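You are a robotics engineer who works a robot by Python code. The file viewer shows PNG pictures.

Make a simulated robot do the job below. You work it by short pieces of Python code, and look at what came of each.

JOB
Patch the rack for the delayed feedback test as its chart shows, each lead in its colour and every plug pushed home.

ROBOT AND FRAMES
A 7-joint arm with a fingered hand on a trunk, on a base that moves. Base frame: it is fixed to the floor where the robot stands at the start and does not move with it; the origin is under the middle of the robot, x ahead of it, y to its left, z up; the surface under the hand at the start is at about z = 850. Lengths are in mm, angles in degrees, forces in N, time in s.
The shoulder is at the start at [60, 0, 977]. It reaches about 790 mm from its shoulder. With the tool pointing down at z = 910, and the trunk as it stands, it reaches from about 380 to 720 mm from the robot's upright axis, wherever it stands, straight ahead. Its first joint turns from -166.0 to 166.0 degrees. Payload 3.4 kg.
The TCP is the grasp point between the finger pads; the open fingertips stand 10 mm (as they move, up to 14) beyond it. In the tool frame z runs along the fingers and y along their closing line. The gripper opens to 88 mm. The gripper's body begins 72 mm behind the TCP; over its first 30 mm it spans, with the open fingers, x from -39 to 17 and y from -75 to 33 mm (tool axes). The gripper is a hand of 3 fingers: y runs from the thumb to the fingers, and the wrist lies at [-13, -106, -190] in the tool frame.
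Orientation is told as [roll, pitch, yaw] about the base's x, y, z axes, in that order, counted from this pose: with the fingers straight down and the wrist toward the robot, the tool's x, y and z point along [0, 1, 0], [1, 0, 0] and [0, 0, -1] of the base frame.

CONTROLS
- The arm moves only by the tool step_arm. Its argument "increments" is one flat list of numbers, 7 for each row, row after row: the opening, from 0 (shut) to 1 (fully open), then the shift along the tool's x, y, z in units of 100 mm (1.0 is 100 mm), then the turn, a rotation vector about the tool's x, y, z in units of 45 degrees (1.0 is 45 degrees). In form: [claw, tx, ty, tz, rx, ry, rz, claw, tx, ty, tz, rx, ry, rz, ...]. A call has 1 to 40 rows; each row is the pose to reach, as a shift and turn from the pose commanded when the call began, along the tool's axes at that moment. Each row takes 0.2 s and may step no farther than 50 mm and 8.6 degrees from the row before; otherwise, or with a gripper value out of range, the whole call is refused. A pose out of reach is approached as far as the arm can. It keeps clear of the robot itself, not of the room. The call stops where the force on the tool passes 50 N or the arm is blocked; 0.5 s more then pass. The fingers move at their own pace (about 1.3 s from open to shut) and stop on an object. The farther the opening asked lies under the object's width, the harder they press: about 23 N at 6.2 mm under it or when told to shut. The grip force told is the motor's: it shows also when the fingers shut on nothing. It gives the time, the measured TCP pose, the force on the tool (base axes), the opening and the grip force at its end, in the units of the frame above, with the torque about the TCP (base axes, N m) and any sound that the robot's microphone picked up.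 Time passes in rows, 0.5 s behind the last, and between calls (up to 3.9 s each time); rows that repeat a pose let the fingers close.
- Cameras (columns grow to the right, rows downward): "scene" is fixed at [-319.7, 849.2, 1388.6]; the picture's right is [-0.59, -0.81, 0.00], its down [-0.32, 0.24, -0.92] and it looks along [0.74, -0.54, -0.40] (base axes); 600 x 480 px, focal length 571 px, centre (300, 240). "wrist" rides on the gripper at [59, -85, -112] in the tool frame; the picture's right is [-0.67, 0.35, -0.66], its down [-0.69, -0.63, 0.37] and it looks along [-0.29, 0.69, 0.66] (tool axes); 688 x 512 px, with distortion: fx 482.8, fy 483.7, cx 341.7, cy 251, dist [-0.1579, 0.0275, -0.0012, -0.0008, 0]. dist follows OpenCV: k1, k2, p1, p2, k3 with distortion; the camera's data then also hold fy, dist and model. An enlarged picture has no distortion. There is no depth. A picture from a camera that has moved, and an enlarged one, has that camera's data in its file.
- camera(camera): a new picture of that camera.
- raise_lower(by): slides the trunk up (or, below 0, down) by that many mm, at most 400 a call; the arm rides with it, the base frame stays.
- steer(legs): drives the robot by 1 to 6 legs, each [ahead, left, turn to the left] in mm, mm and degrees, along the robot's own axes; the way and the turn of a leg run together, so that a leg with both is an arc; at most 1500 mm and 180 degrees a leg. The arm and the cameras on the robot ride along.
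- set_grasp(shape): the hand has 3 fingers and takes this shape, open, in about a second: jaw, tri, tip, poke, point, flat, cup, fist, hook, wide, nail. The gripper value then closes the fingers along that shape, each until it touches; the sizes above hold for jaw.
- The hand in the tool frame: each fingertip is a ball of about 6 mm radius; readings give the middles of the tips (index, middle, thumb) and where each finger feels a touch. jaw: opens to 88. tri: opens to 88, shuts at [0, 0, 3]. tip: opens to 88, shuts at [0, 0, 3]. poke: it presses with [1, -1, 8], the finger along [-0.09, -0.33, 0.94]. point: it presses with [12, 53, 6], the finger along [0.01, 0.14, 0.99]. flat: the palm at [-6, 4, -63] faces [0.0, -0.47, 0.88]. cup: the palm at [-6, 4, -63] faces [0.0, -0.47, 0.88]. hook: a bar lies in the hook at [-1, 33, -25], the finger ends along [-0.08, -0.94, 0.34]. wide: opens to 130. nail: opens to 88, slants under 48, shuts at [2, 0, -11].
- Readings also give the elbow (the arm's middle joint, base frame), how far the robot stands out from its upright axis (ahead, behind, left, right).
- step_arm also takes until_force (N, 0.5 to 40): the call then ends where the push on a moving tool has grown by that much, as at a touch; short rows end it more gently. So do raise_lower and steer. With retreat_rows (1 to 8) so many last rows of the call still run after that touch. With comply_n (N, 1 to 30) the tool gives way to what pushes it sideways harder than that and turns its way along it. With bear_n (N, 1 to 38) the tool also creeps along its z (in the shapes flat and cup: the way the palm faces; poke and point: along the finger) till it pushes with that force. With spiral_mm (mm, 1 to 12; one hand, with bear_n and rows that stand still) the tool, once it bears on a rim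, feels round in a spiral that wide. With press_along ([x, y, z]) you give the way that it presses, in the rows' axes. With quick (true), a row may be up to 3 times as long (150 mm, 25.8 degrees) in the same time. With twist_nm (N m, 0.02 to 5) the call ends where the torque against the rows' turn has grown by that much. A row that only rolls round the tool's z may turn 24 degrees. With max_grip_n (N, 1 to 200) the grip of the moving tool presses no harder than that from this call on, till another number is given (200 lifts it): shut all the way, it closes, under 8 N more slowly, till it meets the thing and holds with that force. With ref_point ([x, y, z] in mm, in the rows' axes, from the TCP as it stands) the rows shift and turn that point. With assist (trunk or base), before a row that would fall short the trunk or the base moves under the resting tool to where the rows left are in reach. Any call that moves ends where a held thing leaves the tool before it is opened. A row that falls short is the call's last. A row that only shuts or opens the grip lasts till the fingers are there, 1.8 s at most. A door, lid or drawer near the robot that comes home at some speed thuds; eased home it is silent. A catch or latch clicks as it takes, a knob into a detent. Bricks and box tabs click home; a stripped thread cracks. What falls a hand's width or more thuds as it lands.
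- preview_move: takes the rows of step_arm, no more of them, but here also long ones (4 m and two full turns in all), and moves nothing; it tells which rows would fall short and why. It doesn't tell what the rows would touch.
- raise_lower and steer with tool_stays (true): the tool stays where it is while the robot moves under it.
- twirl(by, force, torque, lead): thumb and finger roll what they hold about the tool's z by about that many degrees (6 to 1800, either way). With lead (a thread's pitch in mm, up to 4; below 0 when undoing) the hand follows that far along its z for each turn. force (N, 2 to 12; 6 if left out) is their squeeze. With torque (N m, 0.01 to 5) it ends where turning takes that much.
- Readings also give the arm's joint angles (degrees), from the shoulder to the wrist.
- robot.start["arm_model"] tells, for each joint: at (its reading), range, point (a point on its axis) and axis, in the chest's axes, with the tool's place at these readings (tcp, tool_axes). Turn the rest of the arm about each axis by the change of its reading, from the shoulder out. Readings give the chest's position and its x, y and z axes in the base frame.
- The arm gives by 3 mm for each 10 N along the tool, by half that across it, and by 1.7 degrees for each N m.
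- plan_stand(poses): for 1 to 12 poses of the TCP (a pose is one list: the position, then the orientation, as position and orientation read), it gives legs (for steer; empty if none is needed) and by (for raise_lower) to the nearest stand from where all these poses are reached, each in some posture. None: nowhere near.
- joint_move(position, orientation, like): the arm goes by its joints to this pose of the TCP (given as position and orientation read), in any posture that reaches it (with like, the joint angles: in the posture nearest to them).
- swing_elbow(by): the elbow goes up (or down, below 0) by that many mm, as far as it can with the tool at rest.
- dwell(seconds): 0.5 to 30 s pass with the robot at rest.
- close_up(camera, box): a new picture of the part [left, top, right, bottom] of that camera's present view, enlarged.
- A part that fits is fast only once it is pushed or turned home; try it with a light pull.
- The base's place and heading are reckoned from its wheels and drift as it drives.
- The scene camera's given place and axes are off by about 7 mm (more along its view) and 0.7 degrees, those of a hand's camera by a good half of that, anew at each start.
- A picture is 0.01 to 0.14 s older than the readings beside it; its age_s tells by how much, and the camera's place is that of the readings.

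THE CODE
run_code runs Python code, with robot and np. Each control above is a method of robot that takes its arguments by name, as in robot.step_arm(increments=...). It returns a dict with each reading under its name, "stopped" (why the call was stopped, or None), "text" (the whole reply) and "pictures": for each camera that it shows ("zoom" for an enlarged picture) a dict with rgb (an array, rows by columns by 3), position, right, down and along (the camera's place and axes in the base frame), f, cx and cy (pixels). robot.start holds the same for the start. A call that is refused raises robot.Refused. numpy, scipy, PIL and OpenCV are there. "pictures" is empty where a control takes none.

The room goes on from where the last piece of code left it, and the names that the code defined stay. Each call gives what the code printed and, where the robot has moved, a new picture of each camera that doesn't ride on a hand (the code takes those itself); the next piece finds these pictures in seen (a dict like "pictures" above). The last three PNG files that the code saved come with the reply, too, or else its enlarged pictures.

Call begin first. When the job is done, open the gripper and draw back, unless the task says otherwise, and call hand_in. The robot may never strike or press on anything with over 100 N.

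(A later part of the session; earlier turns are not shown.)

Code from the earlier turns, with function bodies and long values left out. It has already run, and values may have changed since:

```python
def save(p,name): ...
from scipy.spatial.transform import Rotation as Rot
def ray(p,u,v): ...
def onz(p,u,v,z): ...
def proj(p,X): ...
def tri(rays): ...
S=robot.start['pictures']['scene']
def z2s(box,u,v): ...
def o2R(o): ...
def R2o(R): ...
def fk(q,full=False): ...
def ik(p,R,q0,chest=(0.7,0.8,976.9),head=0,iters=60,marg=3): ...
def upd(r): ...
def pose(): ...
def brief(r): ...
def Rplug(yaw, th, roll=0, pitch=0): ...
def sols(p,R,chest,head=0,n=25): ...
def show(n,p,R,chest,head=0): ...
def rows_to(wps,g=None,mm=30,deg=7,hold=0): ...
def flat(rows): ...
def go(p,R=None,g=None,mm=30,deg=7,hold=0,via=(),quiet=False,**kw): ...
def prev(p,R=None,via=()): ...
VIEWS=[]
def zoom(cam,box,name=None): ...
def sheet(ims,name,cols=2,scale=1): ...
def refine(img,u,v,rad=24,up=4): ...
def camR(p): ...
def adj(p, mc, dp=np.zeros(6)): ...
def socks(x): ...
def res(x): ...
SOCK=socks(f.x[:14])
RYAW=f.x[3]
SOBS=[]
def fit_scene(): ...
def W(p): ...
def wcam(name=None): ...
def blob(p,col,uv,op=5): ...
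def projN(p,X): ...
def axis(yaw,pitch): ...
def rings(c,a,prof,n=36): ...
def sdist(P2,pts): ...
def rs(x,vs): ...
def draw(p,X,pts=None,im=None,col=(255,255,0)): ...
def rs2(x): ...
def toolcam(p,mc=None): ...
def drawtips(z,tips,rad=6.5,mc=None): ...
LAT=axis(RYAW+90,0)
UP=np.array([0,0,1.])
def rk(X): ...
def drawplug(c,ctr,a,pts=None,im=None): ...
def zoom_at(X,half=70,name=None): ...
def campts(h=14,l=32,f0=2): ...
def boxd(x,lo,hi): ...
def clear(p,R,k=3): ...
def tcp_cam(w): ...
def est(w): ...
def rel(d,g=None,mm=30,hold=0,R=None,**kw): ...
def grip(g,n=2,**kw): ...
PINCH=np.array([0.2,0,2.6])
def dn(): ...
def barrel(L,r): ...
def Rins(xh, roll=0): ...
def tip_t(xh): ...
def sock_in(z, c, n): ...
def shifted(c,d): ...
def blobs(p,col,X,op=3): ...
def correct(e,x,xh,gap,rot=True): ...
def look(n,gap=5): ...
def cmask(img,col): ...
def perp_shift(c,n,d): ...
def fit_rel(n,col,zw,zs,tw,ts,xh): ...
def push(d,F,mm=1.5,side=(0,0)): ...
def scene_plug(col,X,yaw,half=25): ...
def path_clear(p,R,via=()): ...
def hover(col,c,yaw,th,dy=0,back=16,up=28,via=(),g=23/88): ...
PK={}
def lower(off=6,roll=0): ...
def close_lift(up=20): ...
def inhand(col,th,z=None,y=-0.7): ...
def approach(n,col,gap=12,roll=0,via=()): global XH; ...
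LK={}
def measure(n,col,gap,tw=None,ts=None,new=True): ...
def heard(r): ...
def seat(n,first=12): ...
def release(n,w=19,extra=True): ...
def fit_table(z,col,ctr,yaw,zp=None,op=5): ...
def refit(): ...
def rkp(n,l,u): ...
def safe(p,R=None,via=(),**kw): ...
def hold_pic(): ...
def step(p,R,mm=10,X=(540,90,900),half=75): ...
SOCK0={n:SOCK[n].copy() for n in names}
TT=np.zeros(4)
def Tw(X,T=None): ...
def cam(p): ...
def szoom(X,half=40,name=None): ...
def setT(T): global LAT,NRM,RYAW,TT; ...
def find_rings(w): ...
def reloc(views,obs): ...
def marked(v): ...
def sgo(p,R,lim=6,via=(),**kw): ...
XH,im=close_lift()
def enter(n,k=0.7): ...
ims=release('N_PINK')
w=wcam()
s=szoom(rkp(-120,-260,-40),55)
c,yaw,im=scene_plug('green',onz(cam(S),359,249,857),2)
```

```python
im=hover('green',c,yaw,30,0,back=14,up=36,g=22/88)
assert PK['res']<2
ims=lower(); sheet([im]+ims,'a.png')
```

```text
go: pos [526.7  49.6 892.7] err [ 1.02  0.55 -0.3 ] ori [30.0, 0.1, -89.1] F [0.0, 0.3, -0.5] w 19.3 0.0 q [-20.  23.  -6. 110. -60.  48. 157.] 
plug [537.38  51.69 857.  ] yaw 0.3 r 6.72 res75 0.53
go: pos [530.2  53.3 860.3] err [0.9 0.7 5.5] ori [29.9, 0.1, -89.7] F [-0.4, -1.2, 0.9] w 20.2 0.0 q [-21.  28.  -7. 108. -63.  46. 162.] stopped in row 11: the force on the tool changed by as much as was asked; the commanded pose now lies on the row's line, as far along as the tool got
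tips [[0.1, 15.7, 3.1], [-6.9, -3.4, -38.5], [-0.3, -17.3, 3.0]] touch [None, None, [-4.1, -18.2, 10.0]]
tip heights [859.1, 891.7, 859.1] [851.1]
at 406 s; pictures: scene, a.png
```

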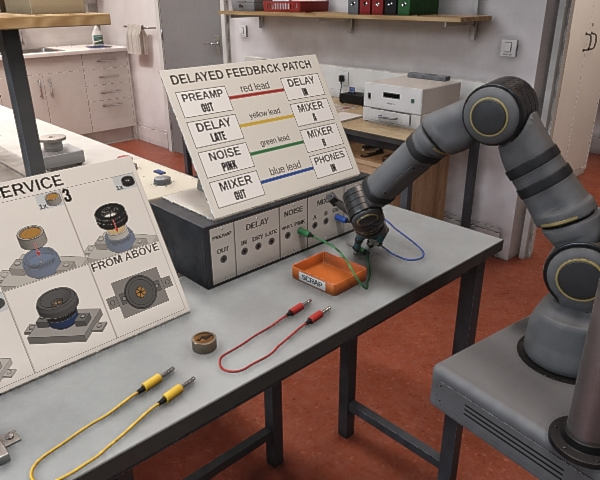

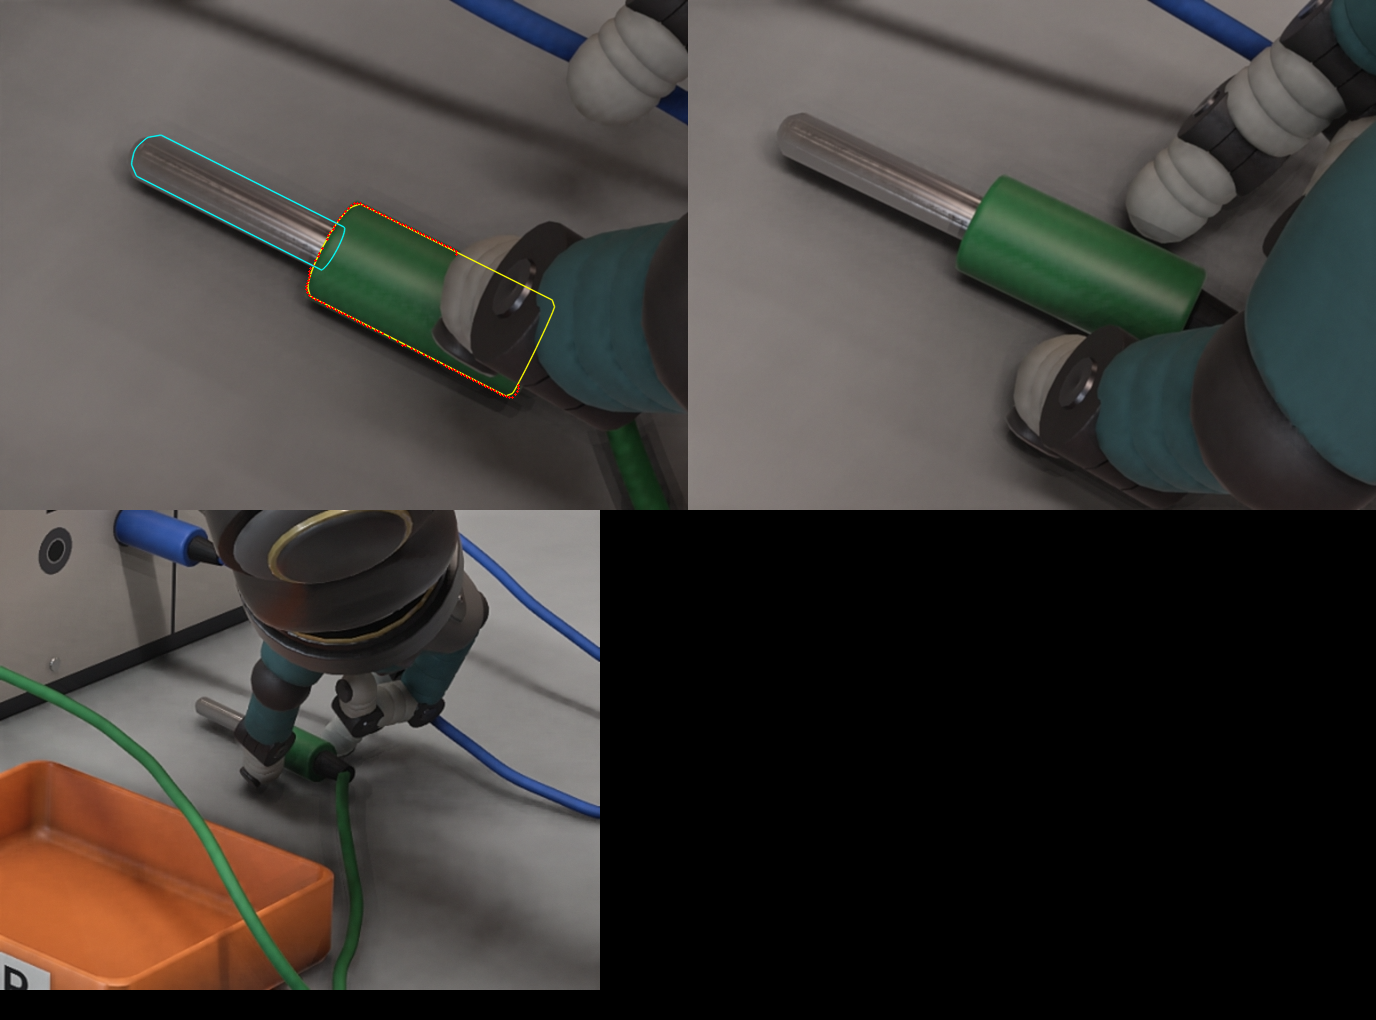

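```python
XH,im=close_lift()
Ri=Rins(XH,-7)
sgo(rkp(-100,-290,50),Ri,mm=8)
s=szoom(rkp(-120,-260,-20),60)
approach('M_B','green',gap=10,roll=-7)
sheet([s['rgb'],szoom(rkp(-120,-260,-20),60)['rgb']],'b.png')
```

```text
grip w 4.4 f 8.1 tips [[0.2, 9.5, 3.6], [-6.9, -2.2, -48.1], [1.0, -12.3, 2.9]] touch [[-0.7, 5.6, 5.2], None, [0.5, -8.3, 4.2]] F [-0.14, -0.04, 3.16] 
go: pos [530.8  53.  878.5] err [ 1.5  0.8 -1.6] ori [29.9, 0.1, -89.6] F [0.1, -0.6, -0.4] w 5.4 3.6 q [-21.  26.  -6. 108. -61.  48. 159.] 
[[0.2, 10.2, 4.1], [-6.8, -2.3, -46.3], [-0.1, -11.9, 3.2]] [[0.1, 5.5, 3.4], None, [-0.6, -8.4, 4.2]]
grip w 5.0 f 10.8 tips [[1.2, 10.0, 3.6], [-7.5, -2.3, -49.0], [-0.1, -10.8, 3.2]] touch [[1.5, 6.0, 4.4], None, [-0.4, -7.3, 4.3]] F [0.06, 0.26, -0.44] 
inhand [ 4.92 -0.7   6.79 -6.28 28.48  1.  ]
go: pos [524.   61.8 957.9] err [-2.05 -2.56  2.02] ori [29.3, -7.0, -88.4] F [0.4, 0.3, -1.2] w 5.3 10.8 q [-24.  18.  -5. 105. -60.  60. 149.] 
clear at home [(9.4, 'th1'), (13.7, 'th2'), (13.9, 'idx')]
go: pos [549.9  71.7 908.4] err [ 0.99  1.49 -1.06] ori [29.3, -7.0, -88.5] F [0.0, -0.8, -0.7] w 4.3 10.0 q [-24.  29.  -6.  99. -61.  57. 154.] 
go: pos [563.7  74.  908.1] err [-0.09  1.93 -1.36] ori [29.1, -6.9, -88.5] F [0.6, -0.9, 0.0] w 4.5 9.9 q [-24.  31.  -6.  95. -60.  58. 152.] 
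[[1.2, 10.0, 3.6], [-7.5, -1.5, -49.2], [2.6, -11.4, 2.5]] [[2.0, 5.9, 3.7], None, [2.4, -7.3, 4.2]]
socket offsets wrist [-1.27 -0.34 -0.49] scene [-0.19 -0.4   0.26]
tip-socket (ahead,left,up) [-8.14 -6.05  1.22] yaw err -6.5 pitch 1.6 depth -0.4 inhand [ 5.97  0.87  7.8   1.11 27.77]
at 415 s; pictures: scene, a.png, b.png
```

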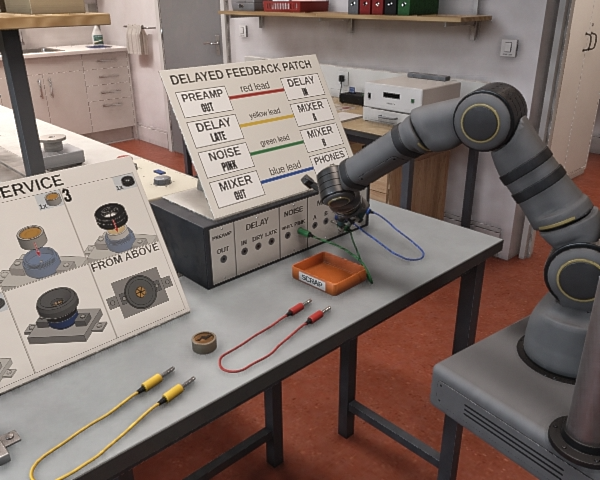

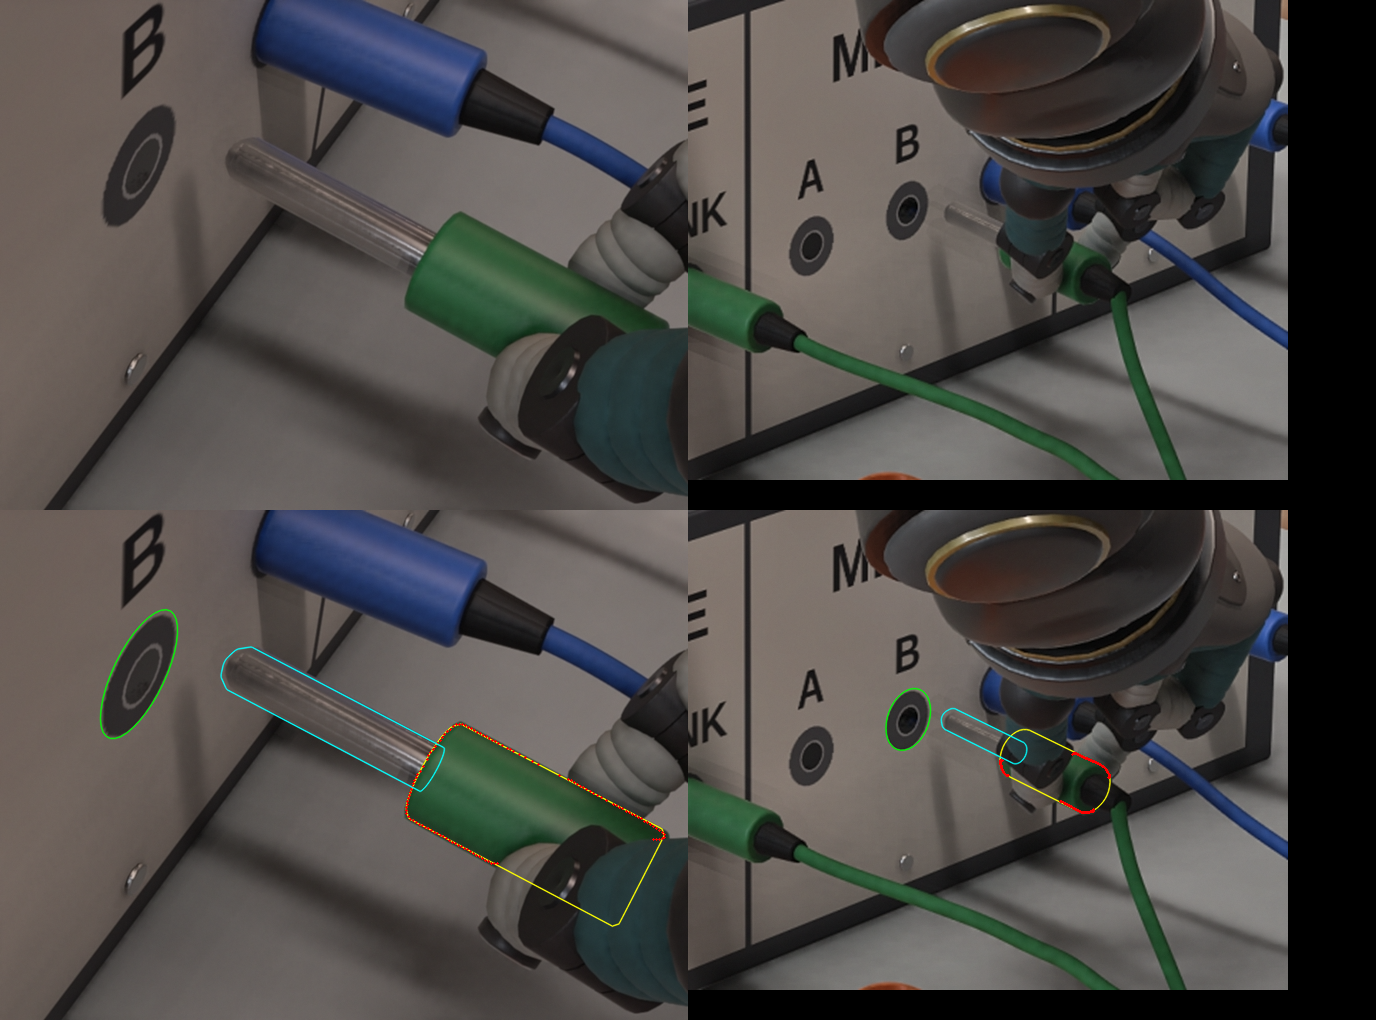

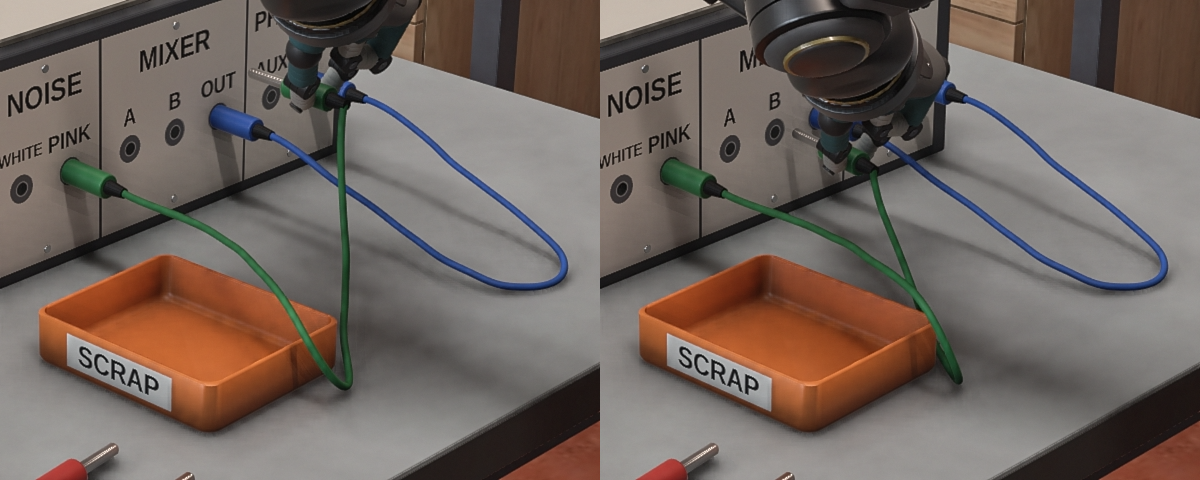

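```python
XH=LK['xn']
correct(LK['e'],LK['x'],XH,5,rot=True)
measure('M_B','green',5)
```

```text
go: pos [566.1  72.8 909.7] err [-0.33 -1.59  1.36] ori [27.7, -7.1, -81.7] F [0.3, 0.0, 0.0] w 4.5 10.2 q [-22.  29.  -6.  98. -62.  52. 148.] 
socket offsets wrist [-1.01  0.92 -1.39] scene [-0.45 -0.42 -0.22]
tip-socket (ahead,left,up) [-6.27  1.    0.81] yaw err -0.2 pitch -0.4 depth -3.6 inhand [ 5.73  1.48  8.62  1.41 28.32]
at 416 s; pictures: scene, a.png
```

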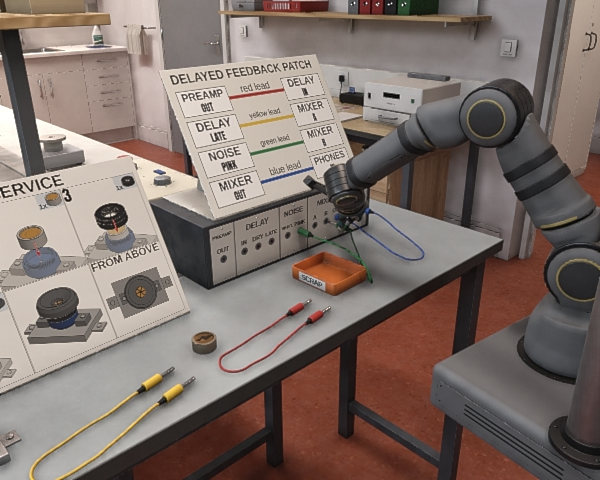

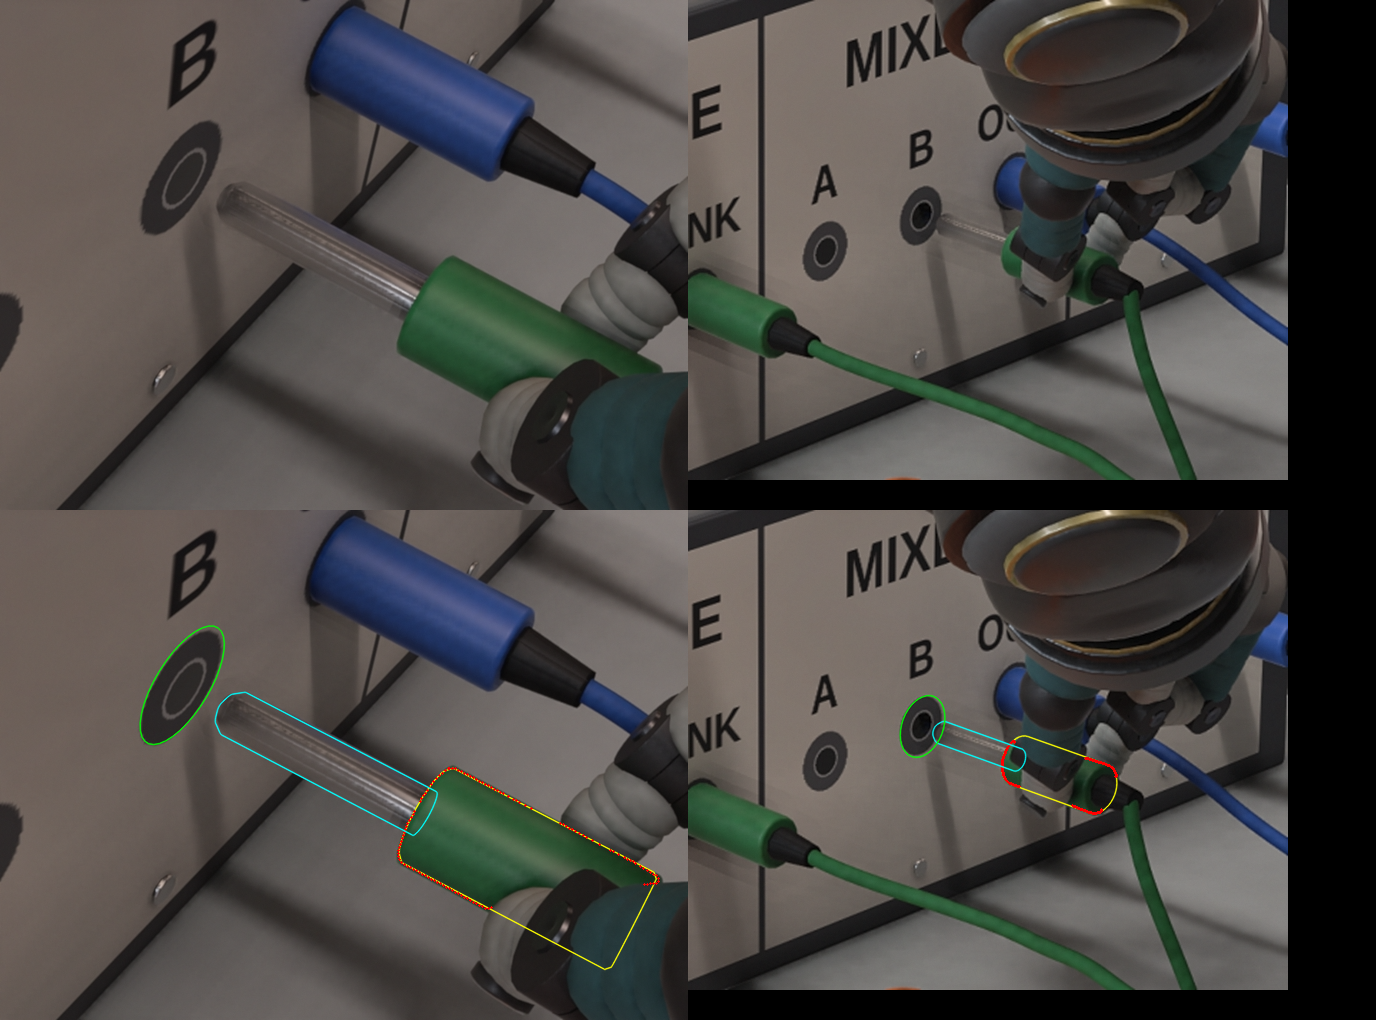

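```python
enter('M_B',0.6)
```

```text
moved [14.1  -0.86  1.2 ] F(n,l,u) [-0.01 -0.1  -0.1 ] tcp rk [ -44.32 -287.54    3.72] grip 3.3 10.5 None
go: pos [586.7  75.1 908.3] err [-6.21 -0.09 -1.3 ] ori [27.8, -7.0, -81.7] F [-2.7, 0.3, 1.8] w 3.9 23.0 q [-22.  33.  -5.  92. -61.  53. 145.] stopped in row 9: the force on the tool changed by as much as was asked; the commanded pose now lies on the row's line, as far along as the tool got
moved [ 5.83  0.68 -1.3 ] F(n,l,u) [-2.64  0.63  1.8 ] tcp rk [ -38.49 -286.86    2.42] grip 3.9 23.0 None
moved [ 7.05 -0.07  1.9 ] F(n,l,u) [-13.79   1.72   4.1 ] tcp rk [ -31.44 -286.94    4.32] grip 4.1 23.1 None
moved [6.47 1.81 1.2 ] F(n,l,u) [-11.68   1.66   2.5 ] tcp rk [ -24.97 -285.12    5.52] grip 4.0 23.5 None
moved [ 3.58 -1.15 -0.9 ] F(n,l,u) [-10.77   1.75   2.5 ] tcp rk [ -21.39 -286.28    4.62] grip 4.0 23.0 None
moved [0.04 0.3  0.2 ] F(n,l,u) [-11.37   1.72   1.9 ] tcp rk [ -21.35 -285.98    4.82] grip 3.7 23.1 None
heard ['heard: snap']
at 430 s; pictures: scene, a.png
```

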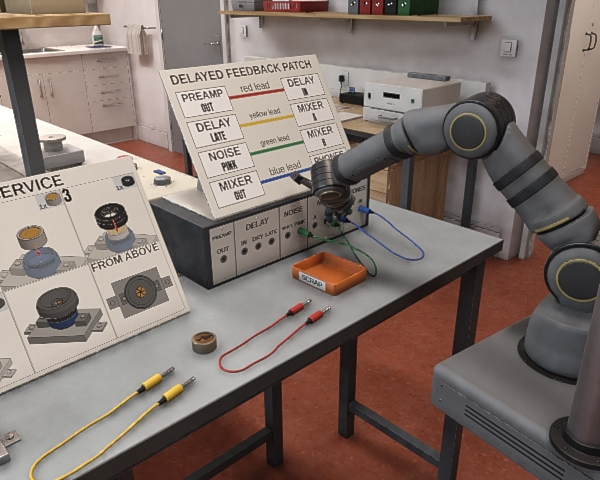

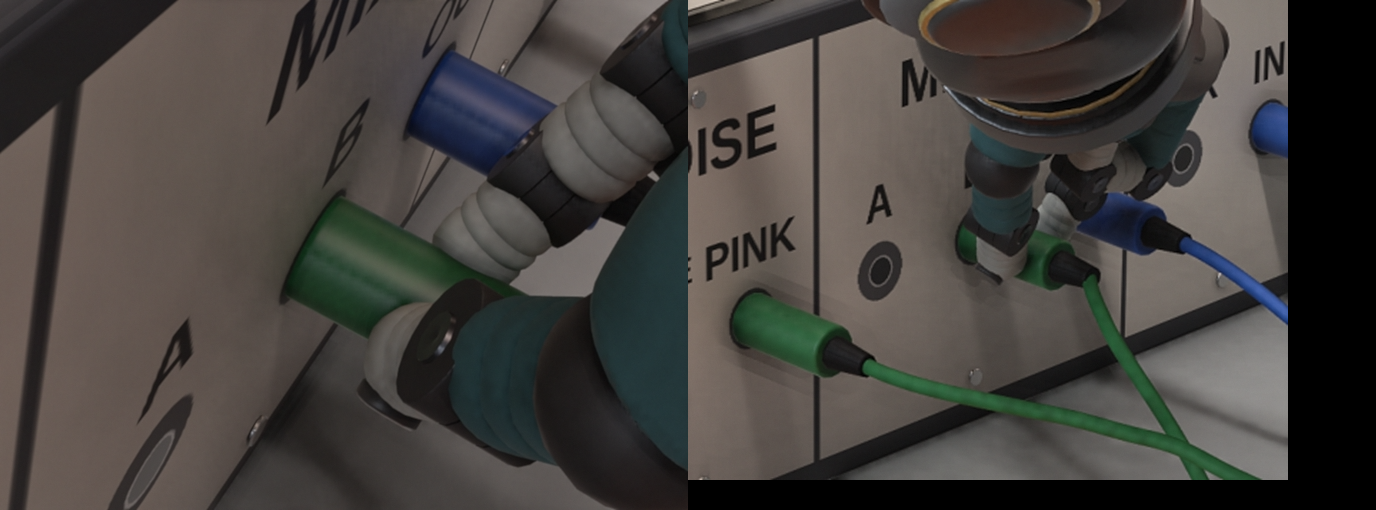

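```python
ims=release('M_B',w=18)
sgo(rkp(-130,-200,110),Rplug(20,30),hold=1)
s=szoom(rkp(-120,-260,-20),65)
sheet(ims+[s['rgb']],'a.png')
PL={}
for k,col,X,yaw in (('r1','red',(412,319,857),-77),('r2','red',(369,307,857),-77),('y1','yellow',(350,622,857),-74),('y2','yellow',(310,608,857),-74)):
    c,y,im=scene_plug(col,Tw(X),yaw,half=30); PL[k]=(c,y); print(k,rk(c))
cs=cam(S)
for n,uv,z in (('ring',(204,337),872),('redloop',(220,366),852),('yelloop',(31,476),852),('standcorner',(190,312),850),('stand2',(100,352),850),('standtop',(131,156),1100),('edge',(100,449),850),('edge',(350,320),850),('metal',(20,440),852)):
    X=onz(cs,*uv,z); print(n,X,rk(X))
```

```text
moved [ 3.14  0.11 -0.3 ] F(n,l,u) [-13.67   4.33   5.9 ] tcp rk [ -18.21 -285.87    4.52] grip 3.6 22.9 None
force before opening [-6.7, 0.6, 5.0]
grip w 17.0 f 0.0 tips [[-0.9, 14.4, 4.1], [-7.8, -2.3, -40.1], [1.1, -16.1, 1.8]] touch None F [-0.35, 0.02, 0.85] 
go: pos [580.5  73.5 950.6] err [ 0.41  1.1  -0.2 ] ori [27.8, -7.1, -81.6] F [-0.4, -0.5, -0.3] w 16.6 0.1 q [-21.  28.  -5.  93. -58.  56. 140.] 
go: pos [ 483.   151.3 1016. ] err [-2.12  1.36  0.12] ori [29.9, 0.0, -70.2] F [0.2, -0.6, -0.7] w 16.6 0.0 q [-27.   2.   1. 112. -52.  56. 135.] 
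plug [414.76 315.39 857.  ] yaw -75.2 r 6.58 res75 0.64
r1 [-179.31  -27.1   -48.88]
plug [372.24 304.2  857.  ] yaw -75.2 r 6.61 res75 0.65
r2 [-222.89  -32.93  -48.88]
plug [370.55 611.15 857.  ] yaw -70.7 r 7.11 res75 1.24
y1 [-186.5   271.85  -48.88]
plug [328.8 596.9 857. ] yaw -70.6 r 7.20 res75 1.92
y2 [-229.68  262.9   -48.88]
ring [412.36 502.3  872.  ] [-158.51  158.66  -33.88]
redloop [352.5  507.32 852.  ] [-217.28  171.06  -53.88]
yelloop [294.72 798.15 852.  ] [-238.55  466.82  -53.88]
standcorner [533.25 469.87 850.  ] [-42.57 111.49 -55.88]
stand2 [506.35 644.25 850.  ] [-47.63 287.86 -55.88]
standtop [ 734.22  471.44 1100.  ] [157.04  88.12 194.12]
edge [291.25 715.84 850.  ] [-252.19  385.57  -55.88]
edge [336.01 254.76 850.  ] [-264.97  -77.5   -55.88]
metal [367.8  795.05 852.  ] [-166.42  454.68  -53.88]
at 440 s; pictures: scene, a.png
```

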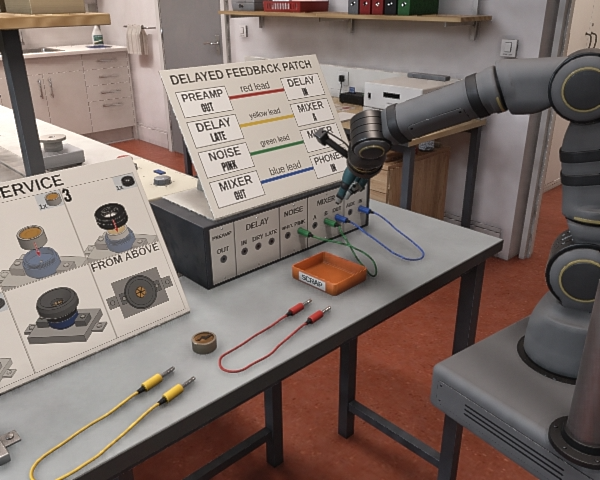

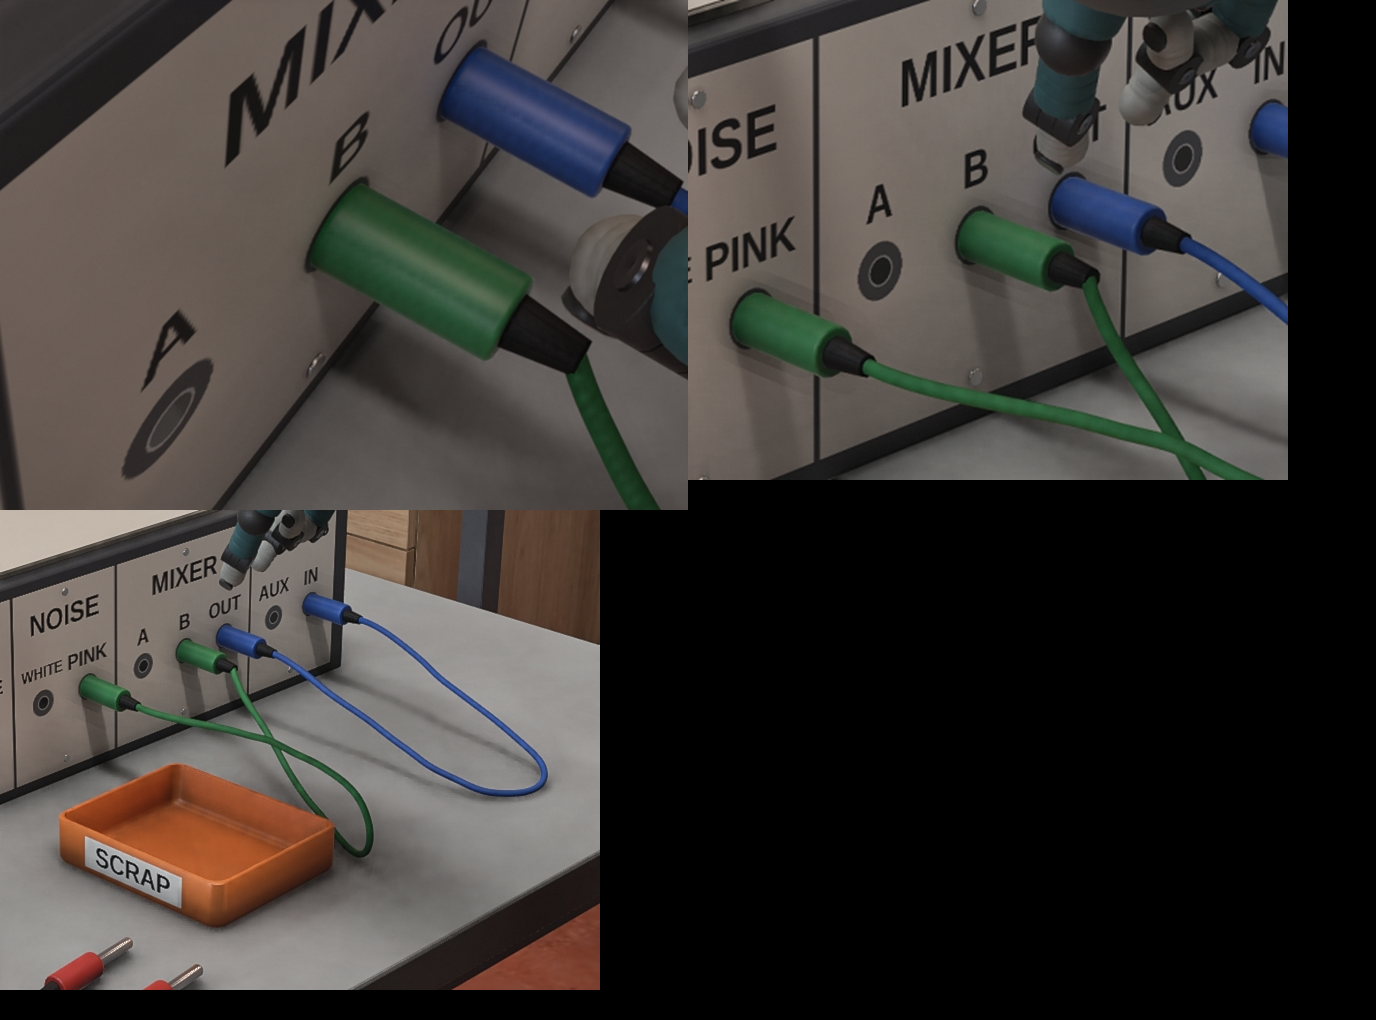

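```python
r=safe((430,100,1080),Rplug(50,25))
r=upd(robot.steer(legs=[[-20,200,0]])); print(r['stopped'],r['robot x, y, heading'],r['position'])
RV=[]
for p,R in (((460,290,1010),Rplug(55,35)),((470,260,1010),Rplug(20,38))):
    sgo(p,R,hold=1); RV.append(wcam())
sheet([marked(v) for v in RV],'a.png')
```

```text
go: pos [ 432.1   98.5 1079.8] err [ 2.1 -1.5 -0.2] ori [25.2, 0.1, -39.7] F [-0.2, 0.2, 0.1] w 16.6 0.0 q [-28. -22. -14. 121. -31.  43.  77.] 
None [-32.5, 254.2, -0.3] [413.0, 298.1, 1079.9]
go: pos [ 460.   288.  1009.6] err [ 0.  -2.  -0.4] ori [35.1, -0.2, -35.1] F [0.2, -0.1, -0.7] w 16.6 0.0 q [-34. -12. -31. 128. -20.  14.  65.] 
go: pos [ 470.5  260.  1011.6] err [0.5 0.  1.6] ori [38.0, 0.1, -69.9] F [-0.1, 0.9, -0.2] w 16.6 0.1 q [ -6.  -6.   6. 125. -61.  36. 138.]
at 446 s; pictures: scene, a.png
```

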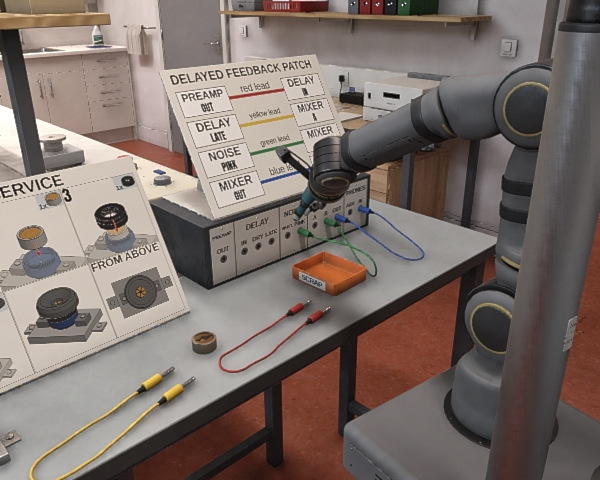

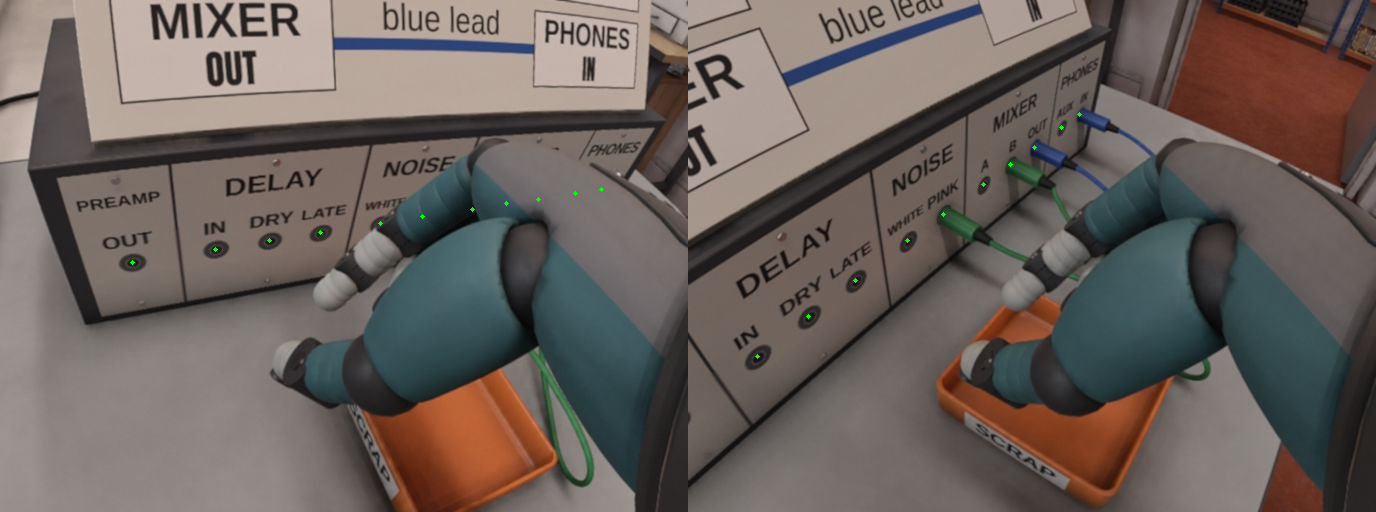

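```python
reloc(RV,[{n:tuple(proj(cam(RV[0]),SOCK[n])) for n in ('PRE_OUT','D_IN','D_DRY','D_LATE')},{n:tuple(proj(cam(RV[1]),SOCK[n])) for n in ('D_IN','D_DRY','D_LATE','N_WHITE','M_A')}])
FL=np.diag([-1,-1,1.])
def Rm(yaw,th,roll=0): return Rplug(yaw,th,roll)@FL
sgo((400,250,960),o2R([0,10,15]),hold=1); V1=wcam()
sgo((350,500,980),o2R([0,12,25]),hold=1); V2=wcam()
sgo((340,680,980),o2R([0,12,35]),hold=1); V3=wcam()
sheet([V1['rgb'],V2['rgb'],V3['rgb']],'a.png')
```

```text
T [-5.62  5.12 -0.24  0.2 ] sd [0.65 0.59 0.56 0.15] cost 0.3130967516685236 9
go: pos [399.8 249.9 960.1] err [-0.2 -0.1  0.1] ori [0.1, 10.0, 15.1] F [-0.2, 0.0, 0.1] w 16.6 0.1 q [-41.  -6. -45. 120.   8.  39. -25.] 
go: pos [350.6 502.2 979.4] err [ 0.6  2.2 -0.6] ori [-0.2, 12.4, 24.6] F [0.4, -0.1, -0.1] w 16.6 0.0 q [-57.   2. -20. 110.  -7.  45.  17.] 
go: pos [337.3 680.2 978.9] err [-2.7  0.2 -1.1] ori [0.0, 11.8, 35.3] F [-0.5, -0.3, -0.2] w 16.6 0.1 q [-65.  28. -14.  75.  -2.  53.  19.]
at 454 s; pictures: scene, a.png
```

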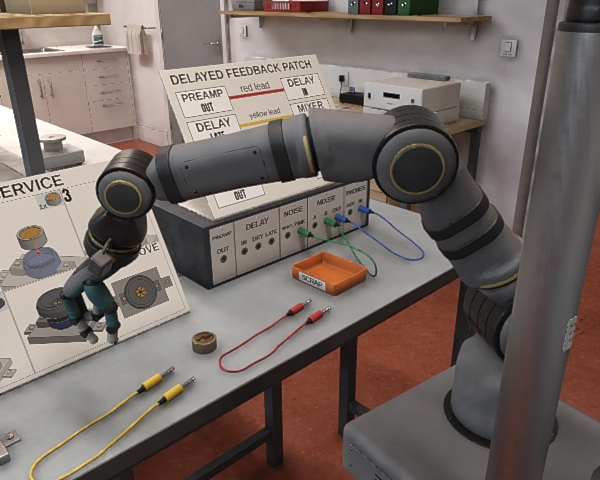

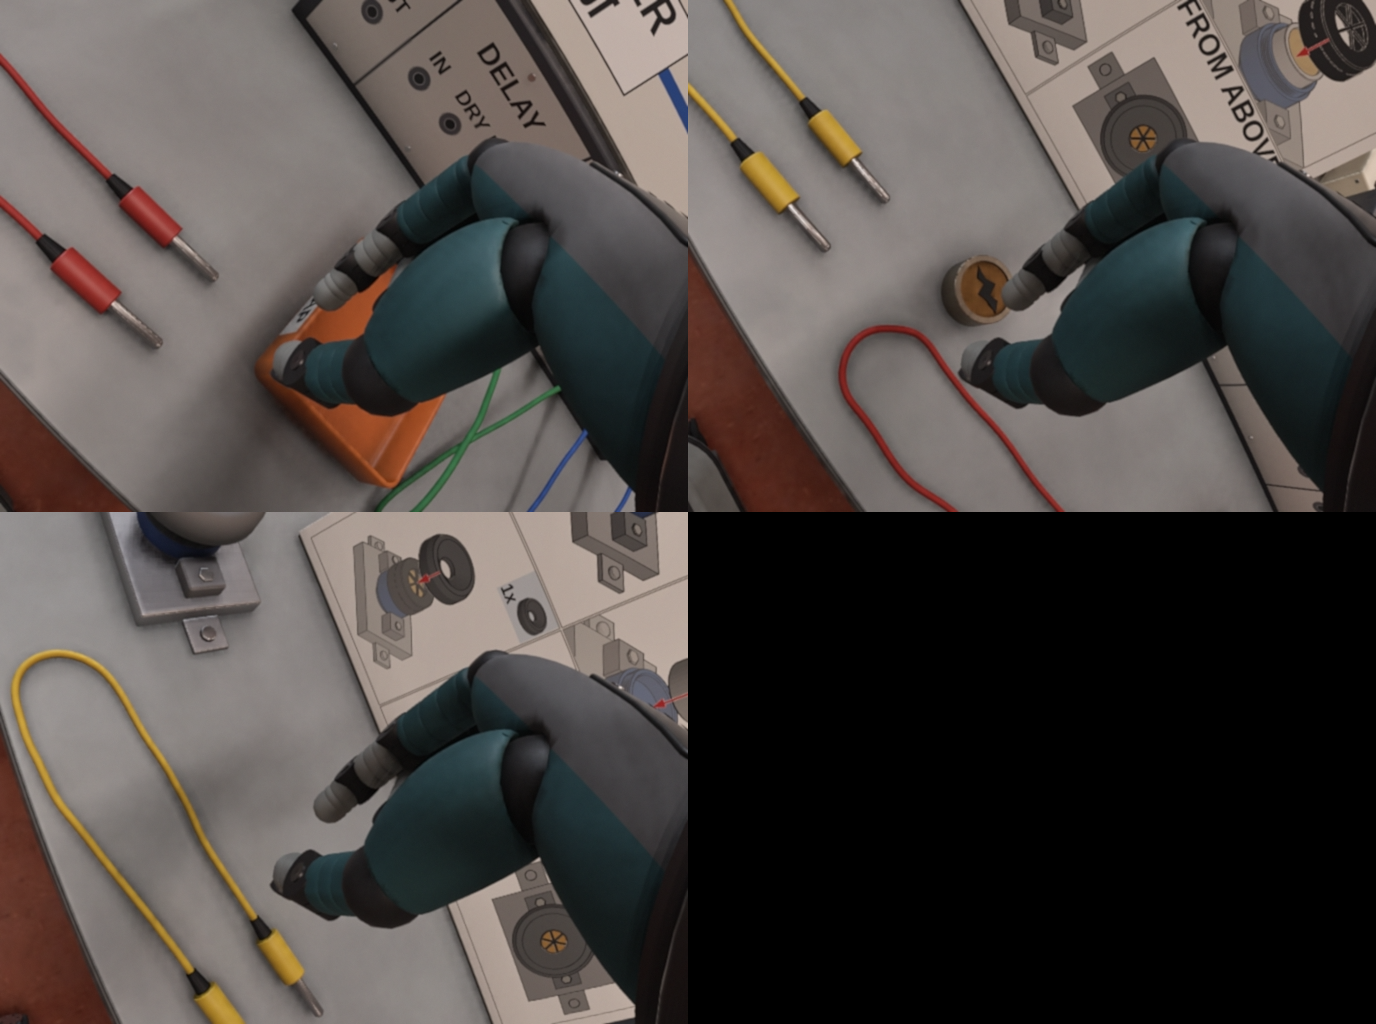

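```python
PW={}
for k,v,col,uv in (('r1',V1,'red',(151,216)),('r2',V1,'red',(86,279)),('y1',V2,'yellow',(147,138)),('y2',V2,'yellow',(81,181))):
    c,y,im=fit_table(v,col,onz(cam(v),*uv,857),-74,op=5); PW[k]=(c,y); print(k,rk(c),'scene said',PL[k][0]-c)
for n,v,uv,z in (('ring top',V2,(296,290),870),('ring foot near',V2,(254,293),850),('ring foot',V2,(283,326),850),('redapex',V2,(165,338),852),('red strand',V2,(245,348),852),('stand',V2,(272,0),850),('stand',V2,(400,205),850),('standL',V3,(299,22),850),('tab',V3,(228,135),853),('tab2',V3,(193,142),853),('fix',V3,(137,114),850),('yapex',V3,(40,142),852),('edge',V3,(115,511),850),('edge',V2,(108,415),850),('edge',V1,(132,508),850)):
    print(n,rk(onz(cam(v),*uv,z)))
def Tinv(X):
    c=SOCK0['N_PINK']; return Rot.from_euler('z',-TT[3],degrees=True).apply(np.array(X)-c-TT[:3])+c
cs_old=cam(S)
for k in PW:
    uv=proj(cs_old,PL[k][0]); SOBS.append((S,Tinv(PW[k][0]),uv,0.4))
SC=fit_scene()
```

```text
plug [414.11 318.11 857.  ] yaw -75.4 r 6.65 res75 0.51
r1 [-180.07  -24.66  -48.44] scene said [ 0.65 -2.71  0.  ]
plug [371.72 306.93 857.  ] yaw -75.5 r 6.69 res75 0.64
r2 [-223.51  -30.59  -48.44] scene said [ 0.52 -2.73  0.  ]
plug [368.91 614.05 857.  ] yaw -71.3 r 6.80 res75 0.55
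y1 [-188.83  274.58  -48.44] scene said [ 1.64 -2.91  0.  ]
plug [327.79 599.84 857.  ] yaw -71.3 r 6.82 res75 0.47
y2 [-231.38  265.5   -48.44] scene said [ 1.02 -2.94  0.  ]
ring top [-161.36  160.9   -35.44]
ring foot near [-175.29  170.26  -55.44]
ring foot [-169.94  144.31  -55.44]
redapex [-232.99  176.08  -53.44]
red strand [-198.2   147.34  -53.44]
stand [-49.48 342.59 -55.44]
stand [-35.94 166.05 -55.44]
standL [-52.28 533.43 -55.44]
tab [-144.88  452.21  -52.44]
tab2 [-168.74  451.55  -52.44]
fix [-194.66  474.98  -55.44]
yapex [-250.08  467.03  -53.44]
edge [-277.54  282.68  -55.44]
edge [-276.38  159.28  -55.44]
edge [-275.34 -120.03  -55.44]
scene fit [-0.3   6.12 15.95  0.49  0.12  0.9 ] 1.5292037971133254
at 454 s; pictures: none, as the robot has not moved
```

```python
def Rg_(yaw,th,roll=0): return Rm(yaw,th,roll) if PK.get('m') else Rplug(yaw,th,roll)
def hover(col,c,yaw,th,dy=0,back=16,up=28,via=(),g=22/88,m=False):
    PK['m']=m; a=axis(yaw,0); R=Rg_(yaw+dy,th)
    sgo(c-a*back+[0,0,up],R,via=via,g=g,hold=1)
    z=zoom_at(c+a*(0 if m else 10),85); c,yaw,im=fit_table(z,col,c,yaw); PK.update(c=c,yaw=yaw,th=th,dy=dy,col=col,im=im,w=VIEWS[-1]); return im
def lower(off=6,roll=0):
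    c,yaw=PK['c'],PK['yaw']; a=axis(yaw,0); R=Rg_(yaw+PK['dy'],PK['th'],roll)
    p,_=tcp_cam(PK['w']); tgt=c-a*off-R@PINCH; assert clear(tgt,R)[0][0]>4,clear(tgt,R)
    d=tgt+[0,0,8]-p
    rel(d*[1,1,0],R=R,quiet=True); rel([0,0,d[2]],mm=10,quiet=True)
    r=rel([0,0,-11],mm=0.8,until_force=2.5,quiet=True); print('tips',r['fingertips'],'touch',r.get('touch'))
    w=wcam(); p,R=tcp_cam(w)
    print('tip heights',[float((p+R@np.array(t))[2].round(1)) for t in r['fingertips']], [float((p+R@np.array(t))[2].round(1)) for t in r.get('touch') or [] if t is not None])
    return [zoom('wrist',[200,250,470,460] if PK['m'] else [160,210,400,410])['rgb'],szoom(pose()[0],35)['rgb']]
c,yaw=PW['y1']
im=hover('yellow',c,yaw,32,0,back=-22,up=26,m=True,via=[(c+[0,-20,90],Rm(yaw,32))])
sheet([im,szoom(pose()[0]+[0,0,30],80)['rgb']],'a.png')
```

```text
go: pos [376.1 592.8 881.9] err [ 0.14 -0.41 -1.1 ] ori [-32.2, 0.1, 18.7] F [-0.4, 0.8, 0.0] w 21.4 0.0 q [-84.  38. -31.  91. -38.  49.  55.] 
plug [370.32 611.68 857.  ] yaw -70.8 r 6.95 res75 1.21
at 457 s; pictures: scene, a.png
```

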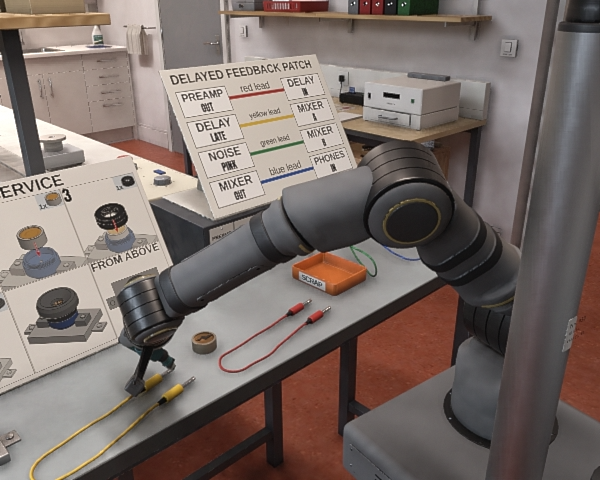

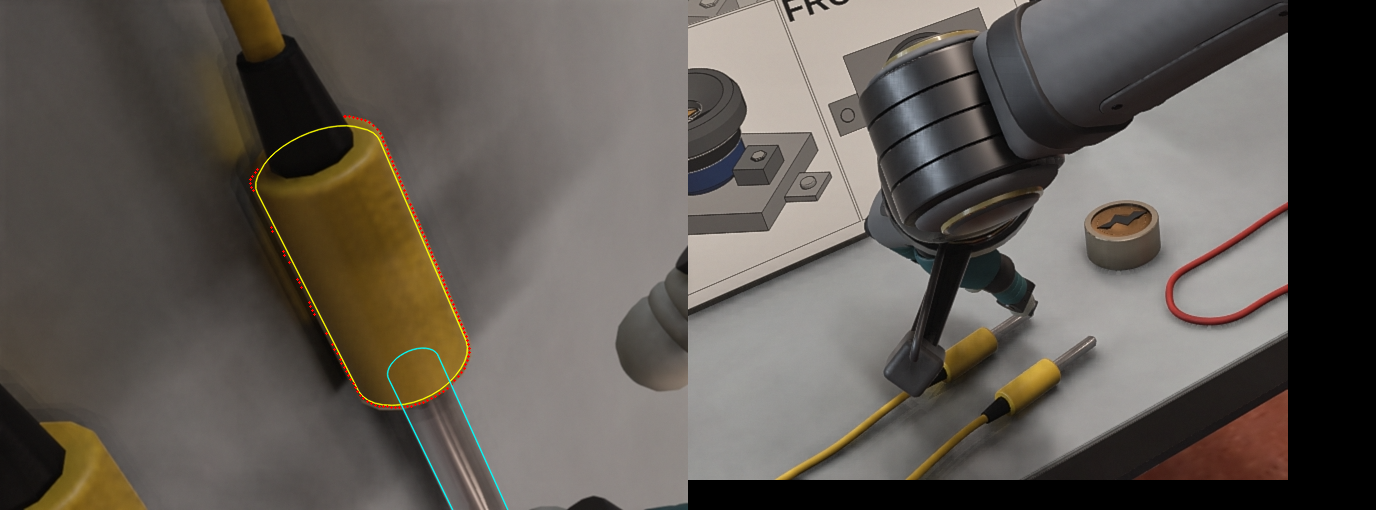

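```python
ims=lower(); sheet(ims,'a.png')
```

```text
go: pos [369.1 621.1 859.7] err [0.  1.1 4.4] ori [-31.9, -0.1, 19.1] F [0.0, -0.7, 1.4] w 21.9 0.1 q [-84.  44. -29.  85. -36.  50.  56.] stopped in row 13: the force on the tool changed by as much as was asked; the commanded pose now lies on the row's line, as far along as the tool got
tips [[0.4, 17.0, 3.2], [-7.8, -2.3, -40.1], [-1.6, -18.0, 2.4]] touch [[2.3, 17.7, 10.3], None, None]
tip heights [858.3, 899.4, 860.0] [851.2]
at 462 s; pictures: scene, a.png
```

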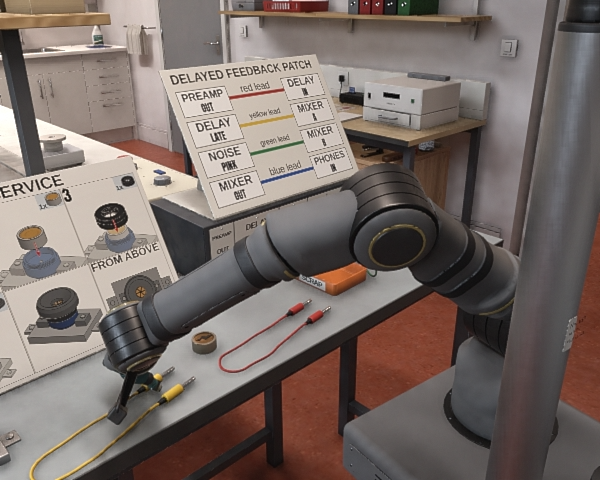

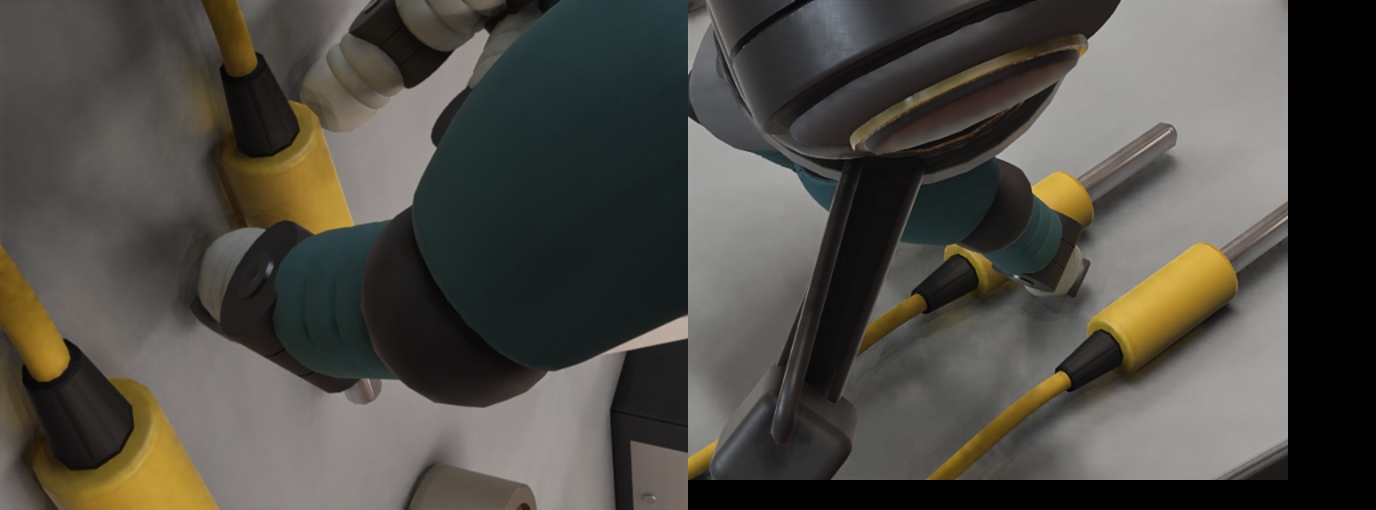

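```python
def close_lift0(up=20):
    r=grip(0,n=3,max_grip_n=8,bear_n=3,press_along=dn())
    r=rel([0,0,up],mm=5,hold=1); print(r['fingertips'],r.get('touch'))
    assert not r['stopped']
    r=grip(0,n=3,max_grip_n=200)
    return zoom('wrist',[200,250,470,460])['rgb']
ims=[close_lift0()]
def lane(n,l,u,yaw,th=32,X=(-170,220,-40),half=95,mm=8):
    r=sgo(rkp(n,l,u),Rm(yaw,th),mm=mm,deg=3,hold=1); assert not r['stopped']
    ims.append(szoom(rkp(*X),half)['rgb'])
lane(-105,262,-25,-70)
lane(-92,170,-20,-70)
sheet(ims,'a.png')
```

```text
grip w 10.5 f 8.1 tips [[0.6, 9.2, 2.8], [-8.3, -1.9, -47.4], [0.1, -11.9, 2.0]] touch [[2.0, 7.1, 5.6], None, [0.4, -7.6, 2.6]] F [0.7, -0.13, 2.5] 
go: pos [368.  619.6 877.5] err [-0.2 -0.1 -3.2] ori [-31.9, 0.0, 19.1] F [0.9, 0.4, 0.0] w 8.3 4.0 q [-84.  42. -29.  85. -36.  52.  55.] 
[[0.0, 9.4, 4.3], [-8.3, -1.9, -47.4], [1.0, -13.1, 3.0]] [[0.5, 5.2, 3.9], None, [0.8, -8.3, 2.2]]
grip w 8.9 f 9.9 tips [[0.1, 8.5, 3.7], [-8.1, -2.1, -47.8], [0.2, -12.4, 2.6]] touch [[1.1, 7.2, 3.6], None, [0.8, -8.1, 2.7]] F [0.04, -0.27, -0.24] 
go: pos [455.3 612.6 882.9] err [1.65 0.81 2.46] ori [-31.7, -0.2, 20.0] F [-0.3, -0.4, -0.9] w 8.9 10.2 q [-70.  49. -26.  72. -33.  49.  44.] 
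go: pos [476.3 522.1 885.8] err [-1.48  0.04  0.36] ori [-31.9, 0.1, 20.0] F [0.0, 0.9, 0.5] w 8.9 10.6 q [-69.  38. -31.  91. -38.  37.  43.]
at 471 s; pictures: scene, a.png
```

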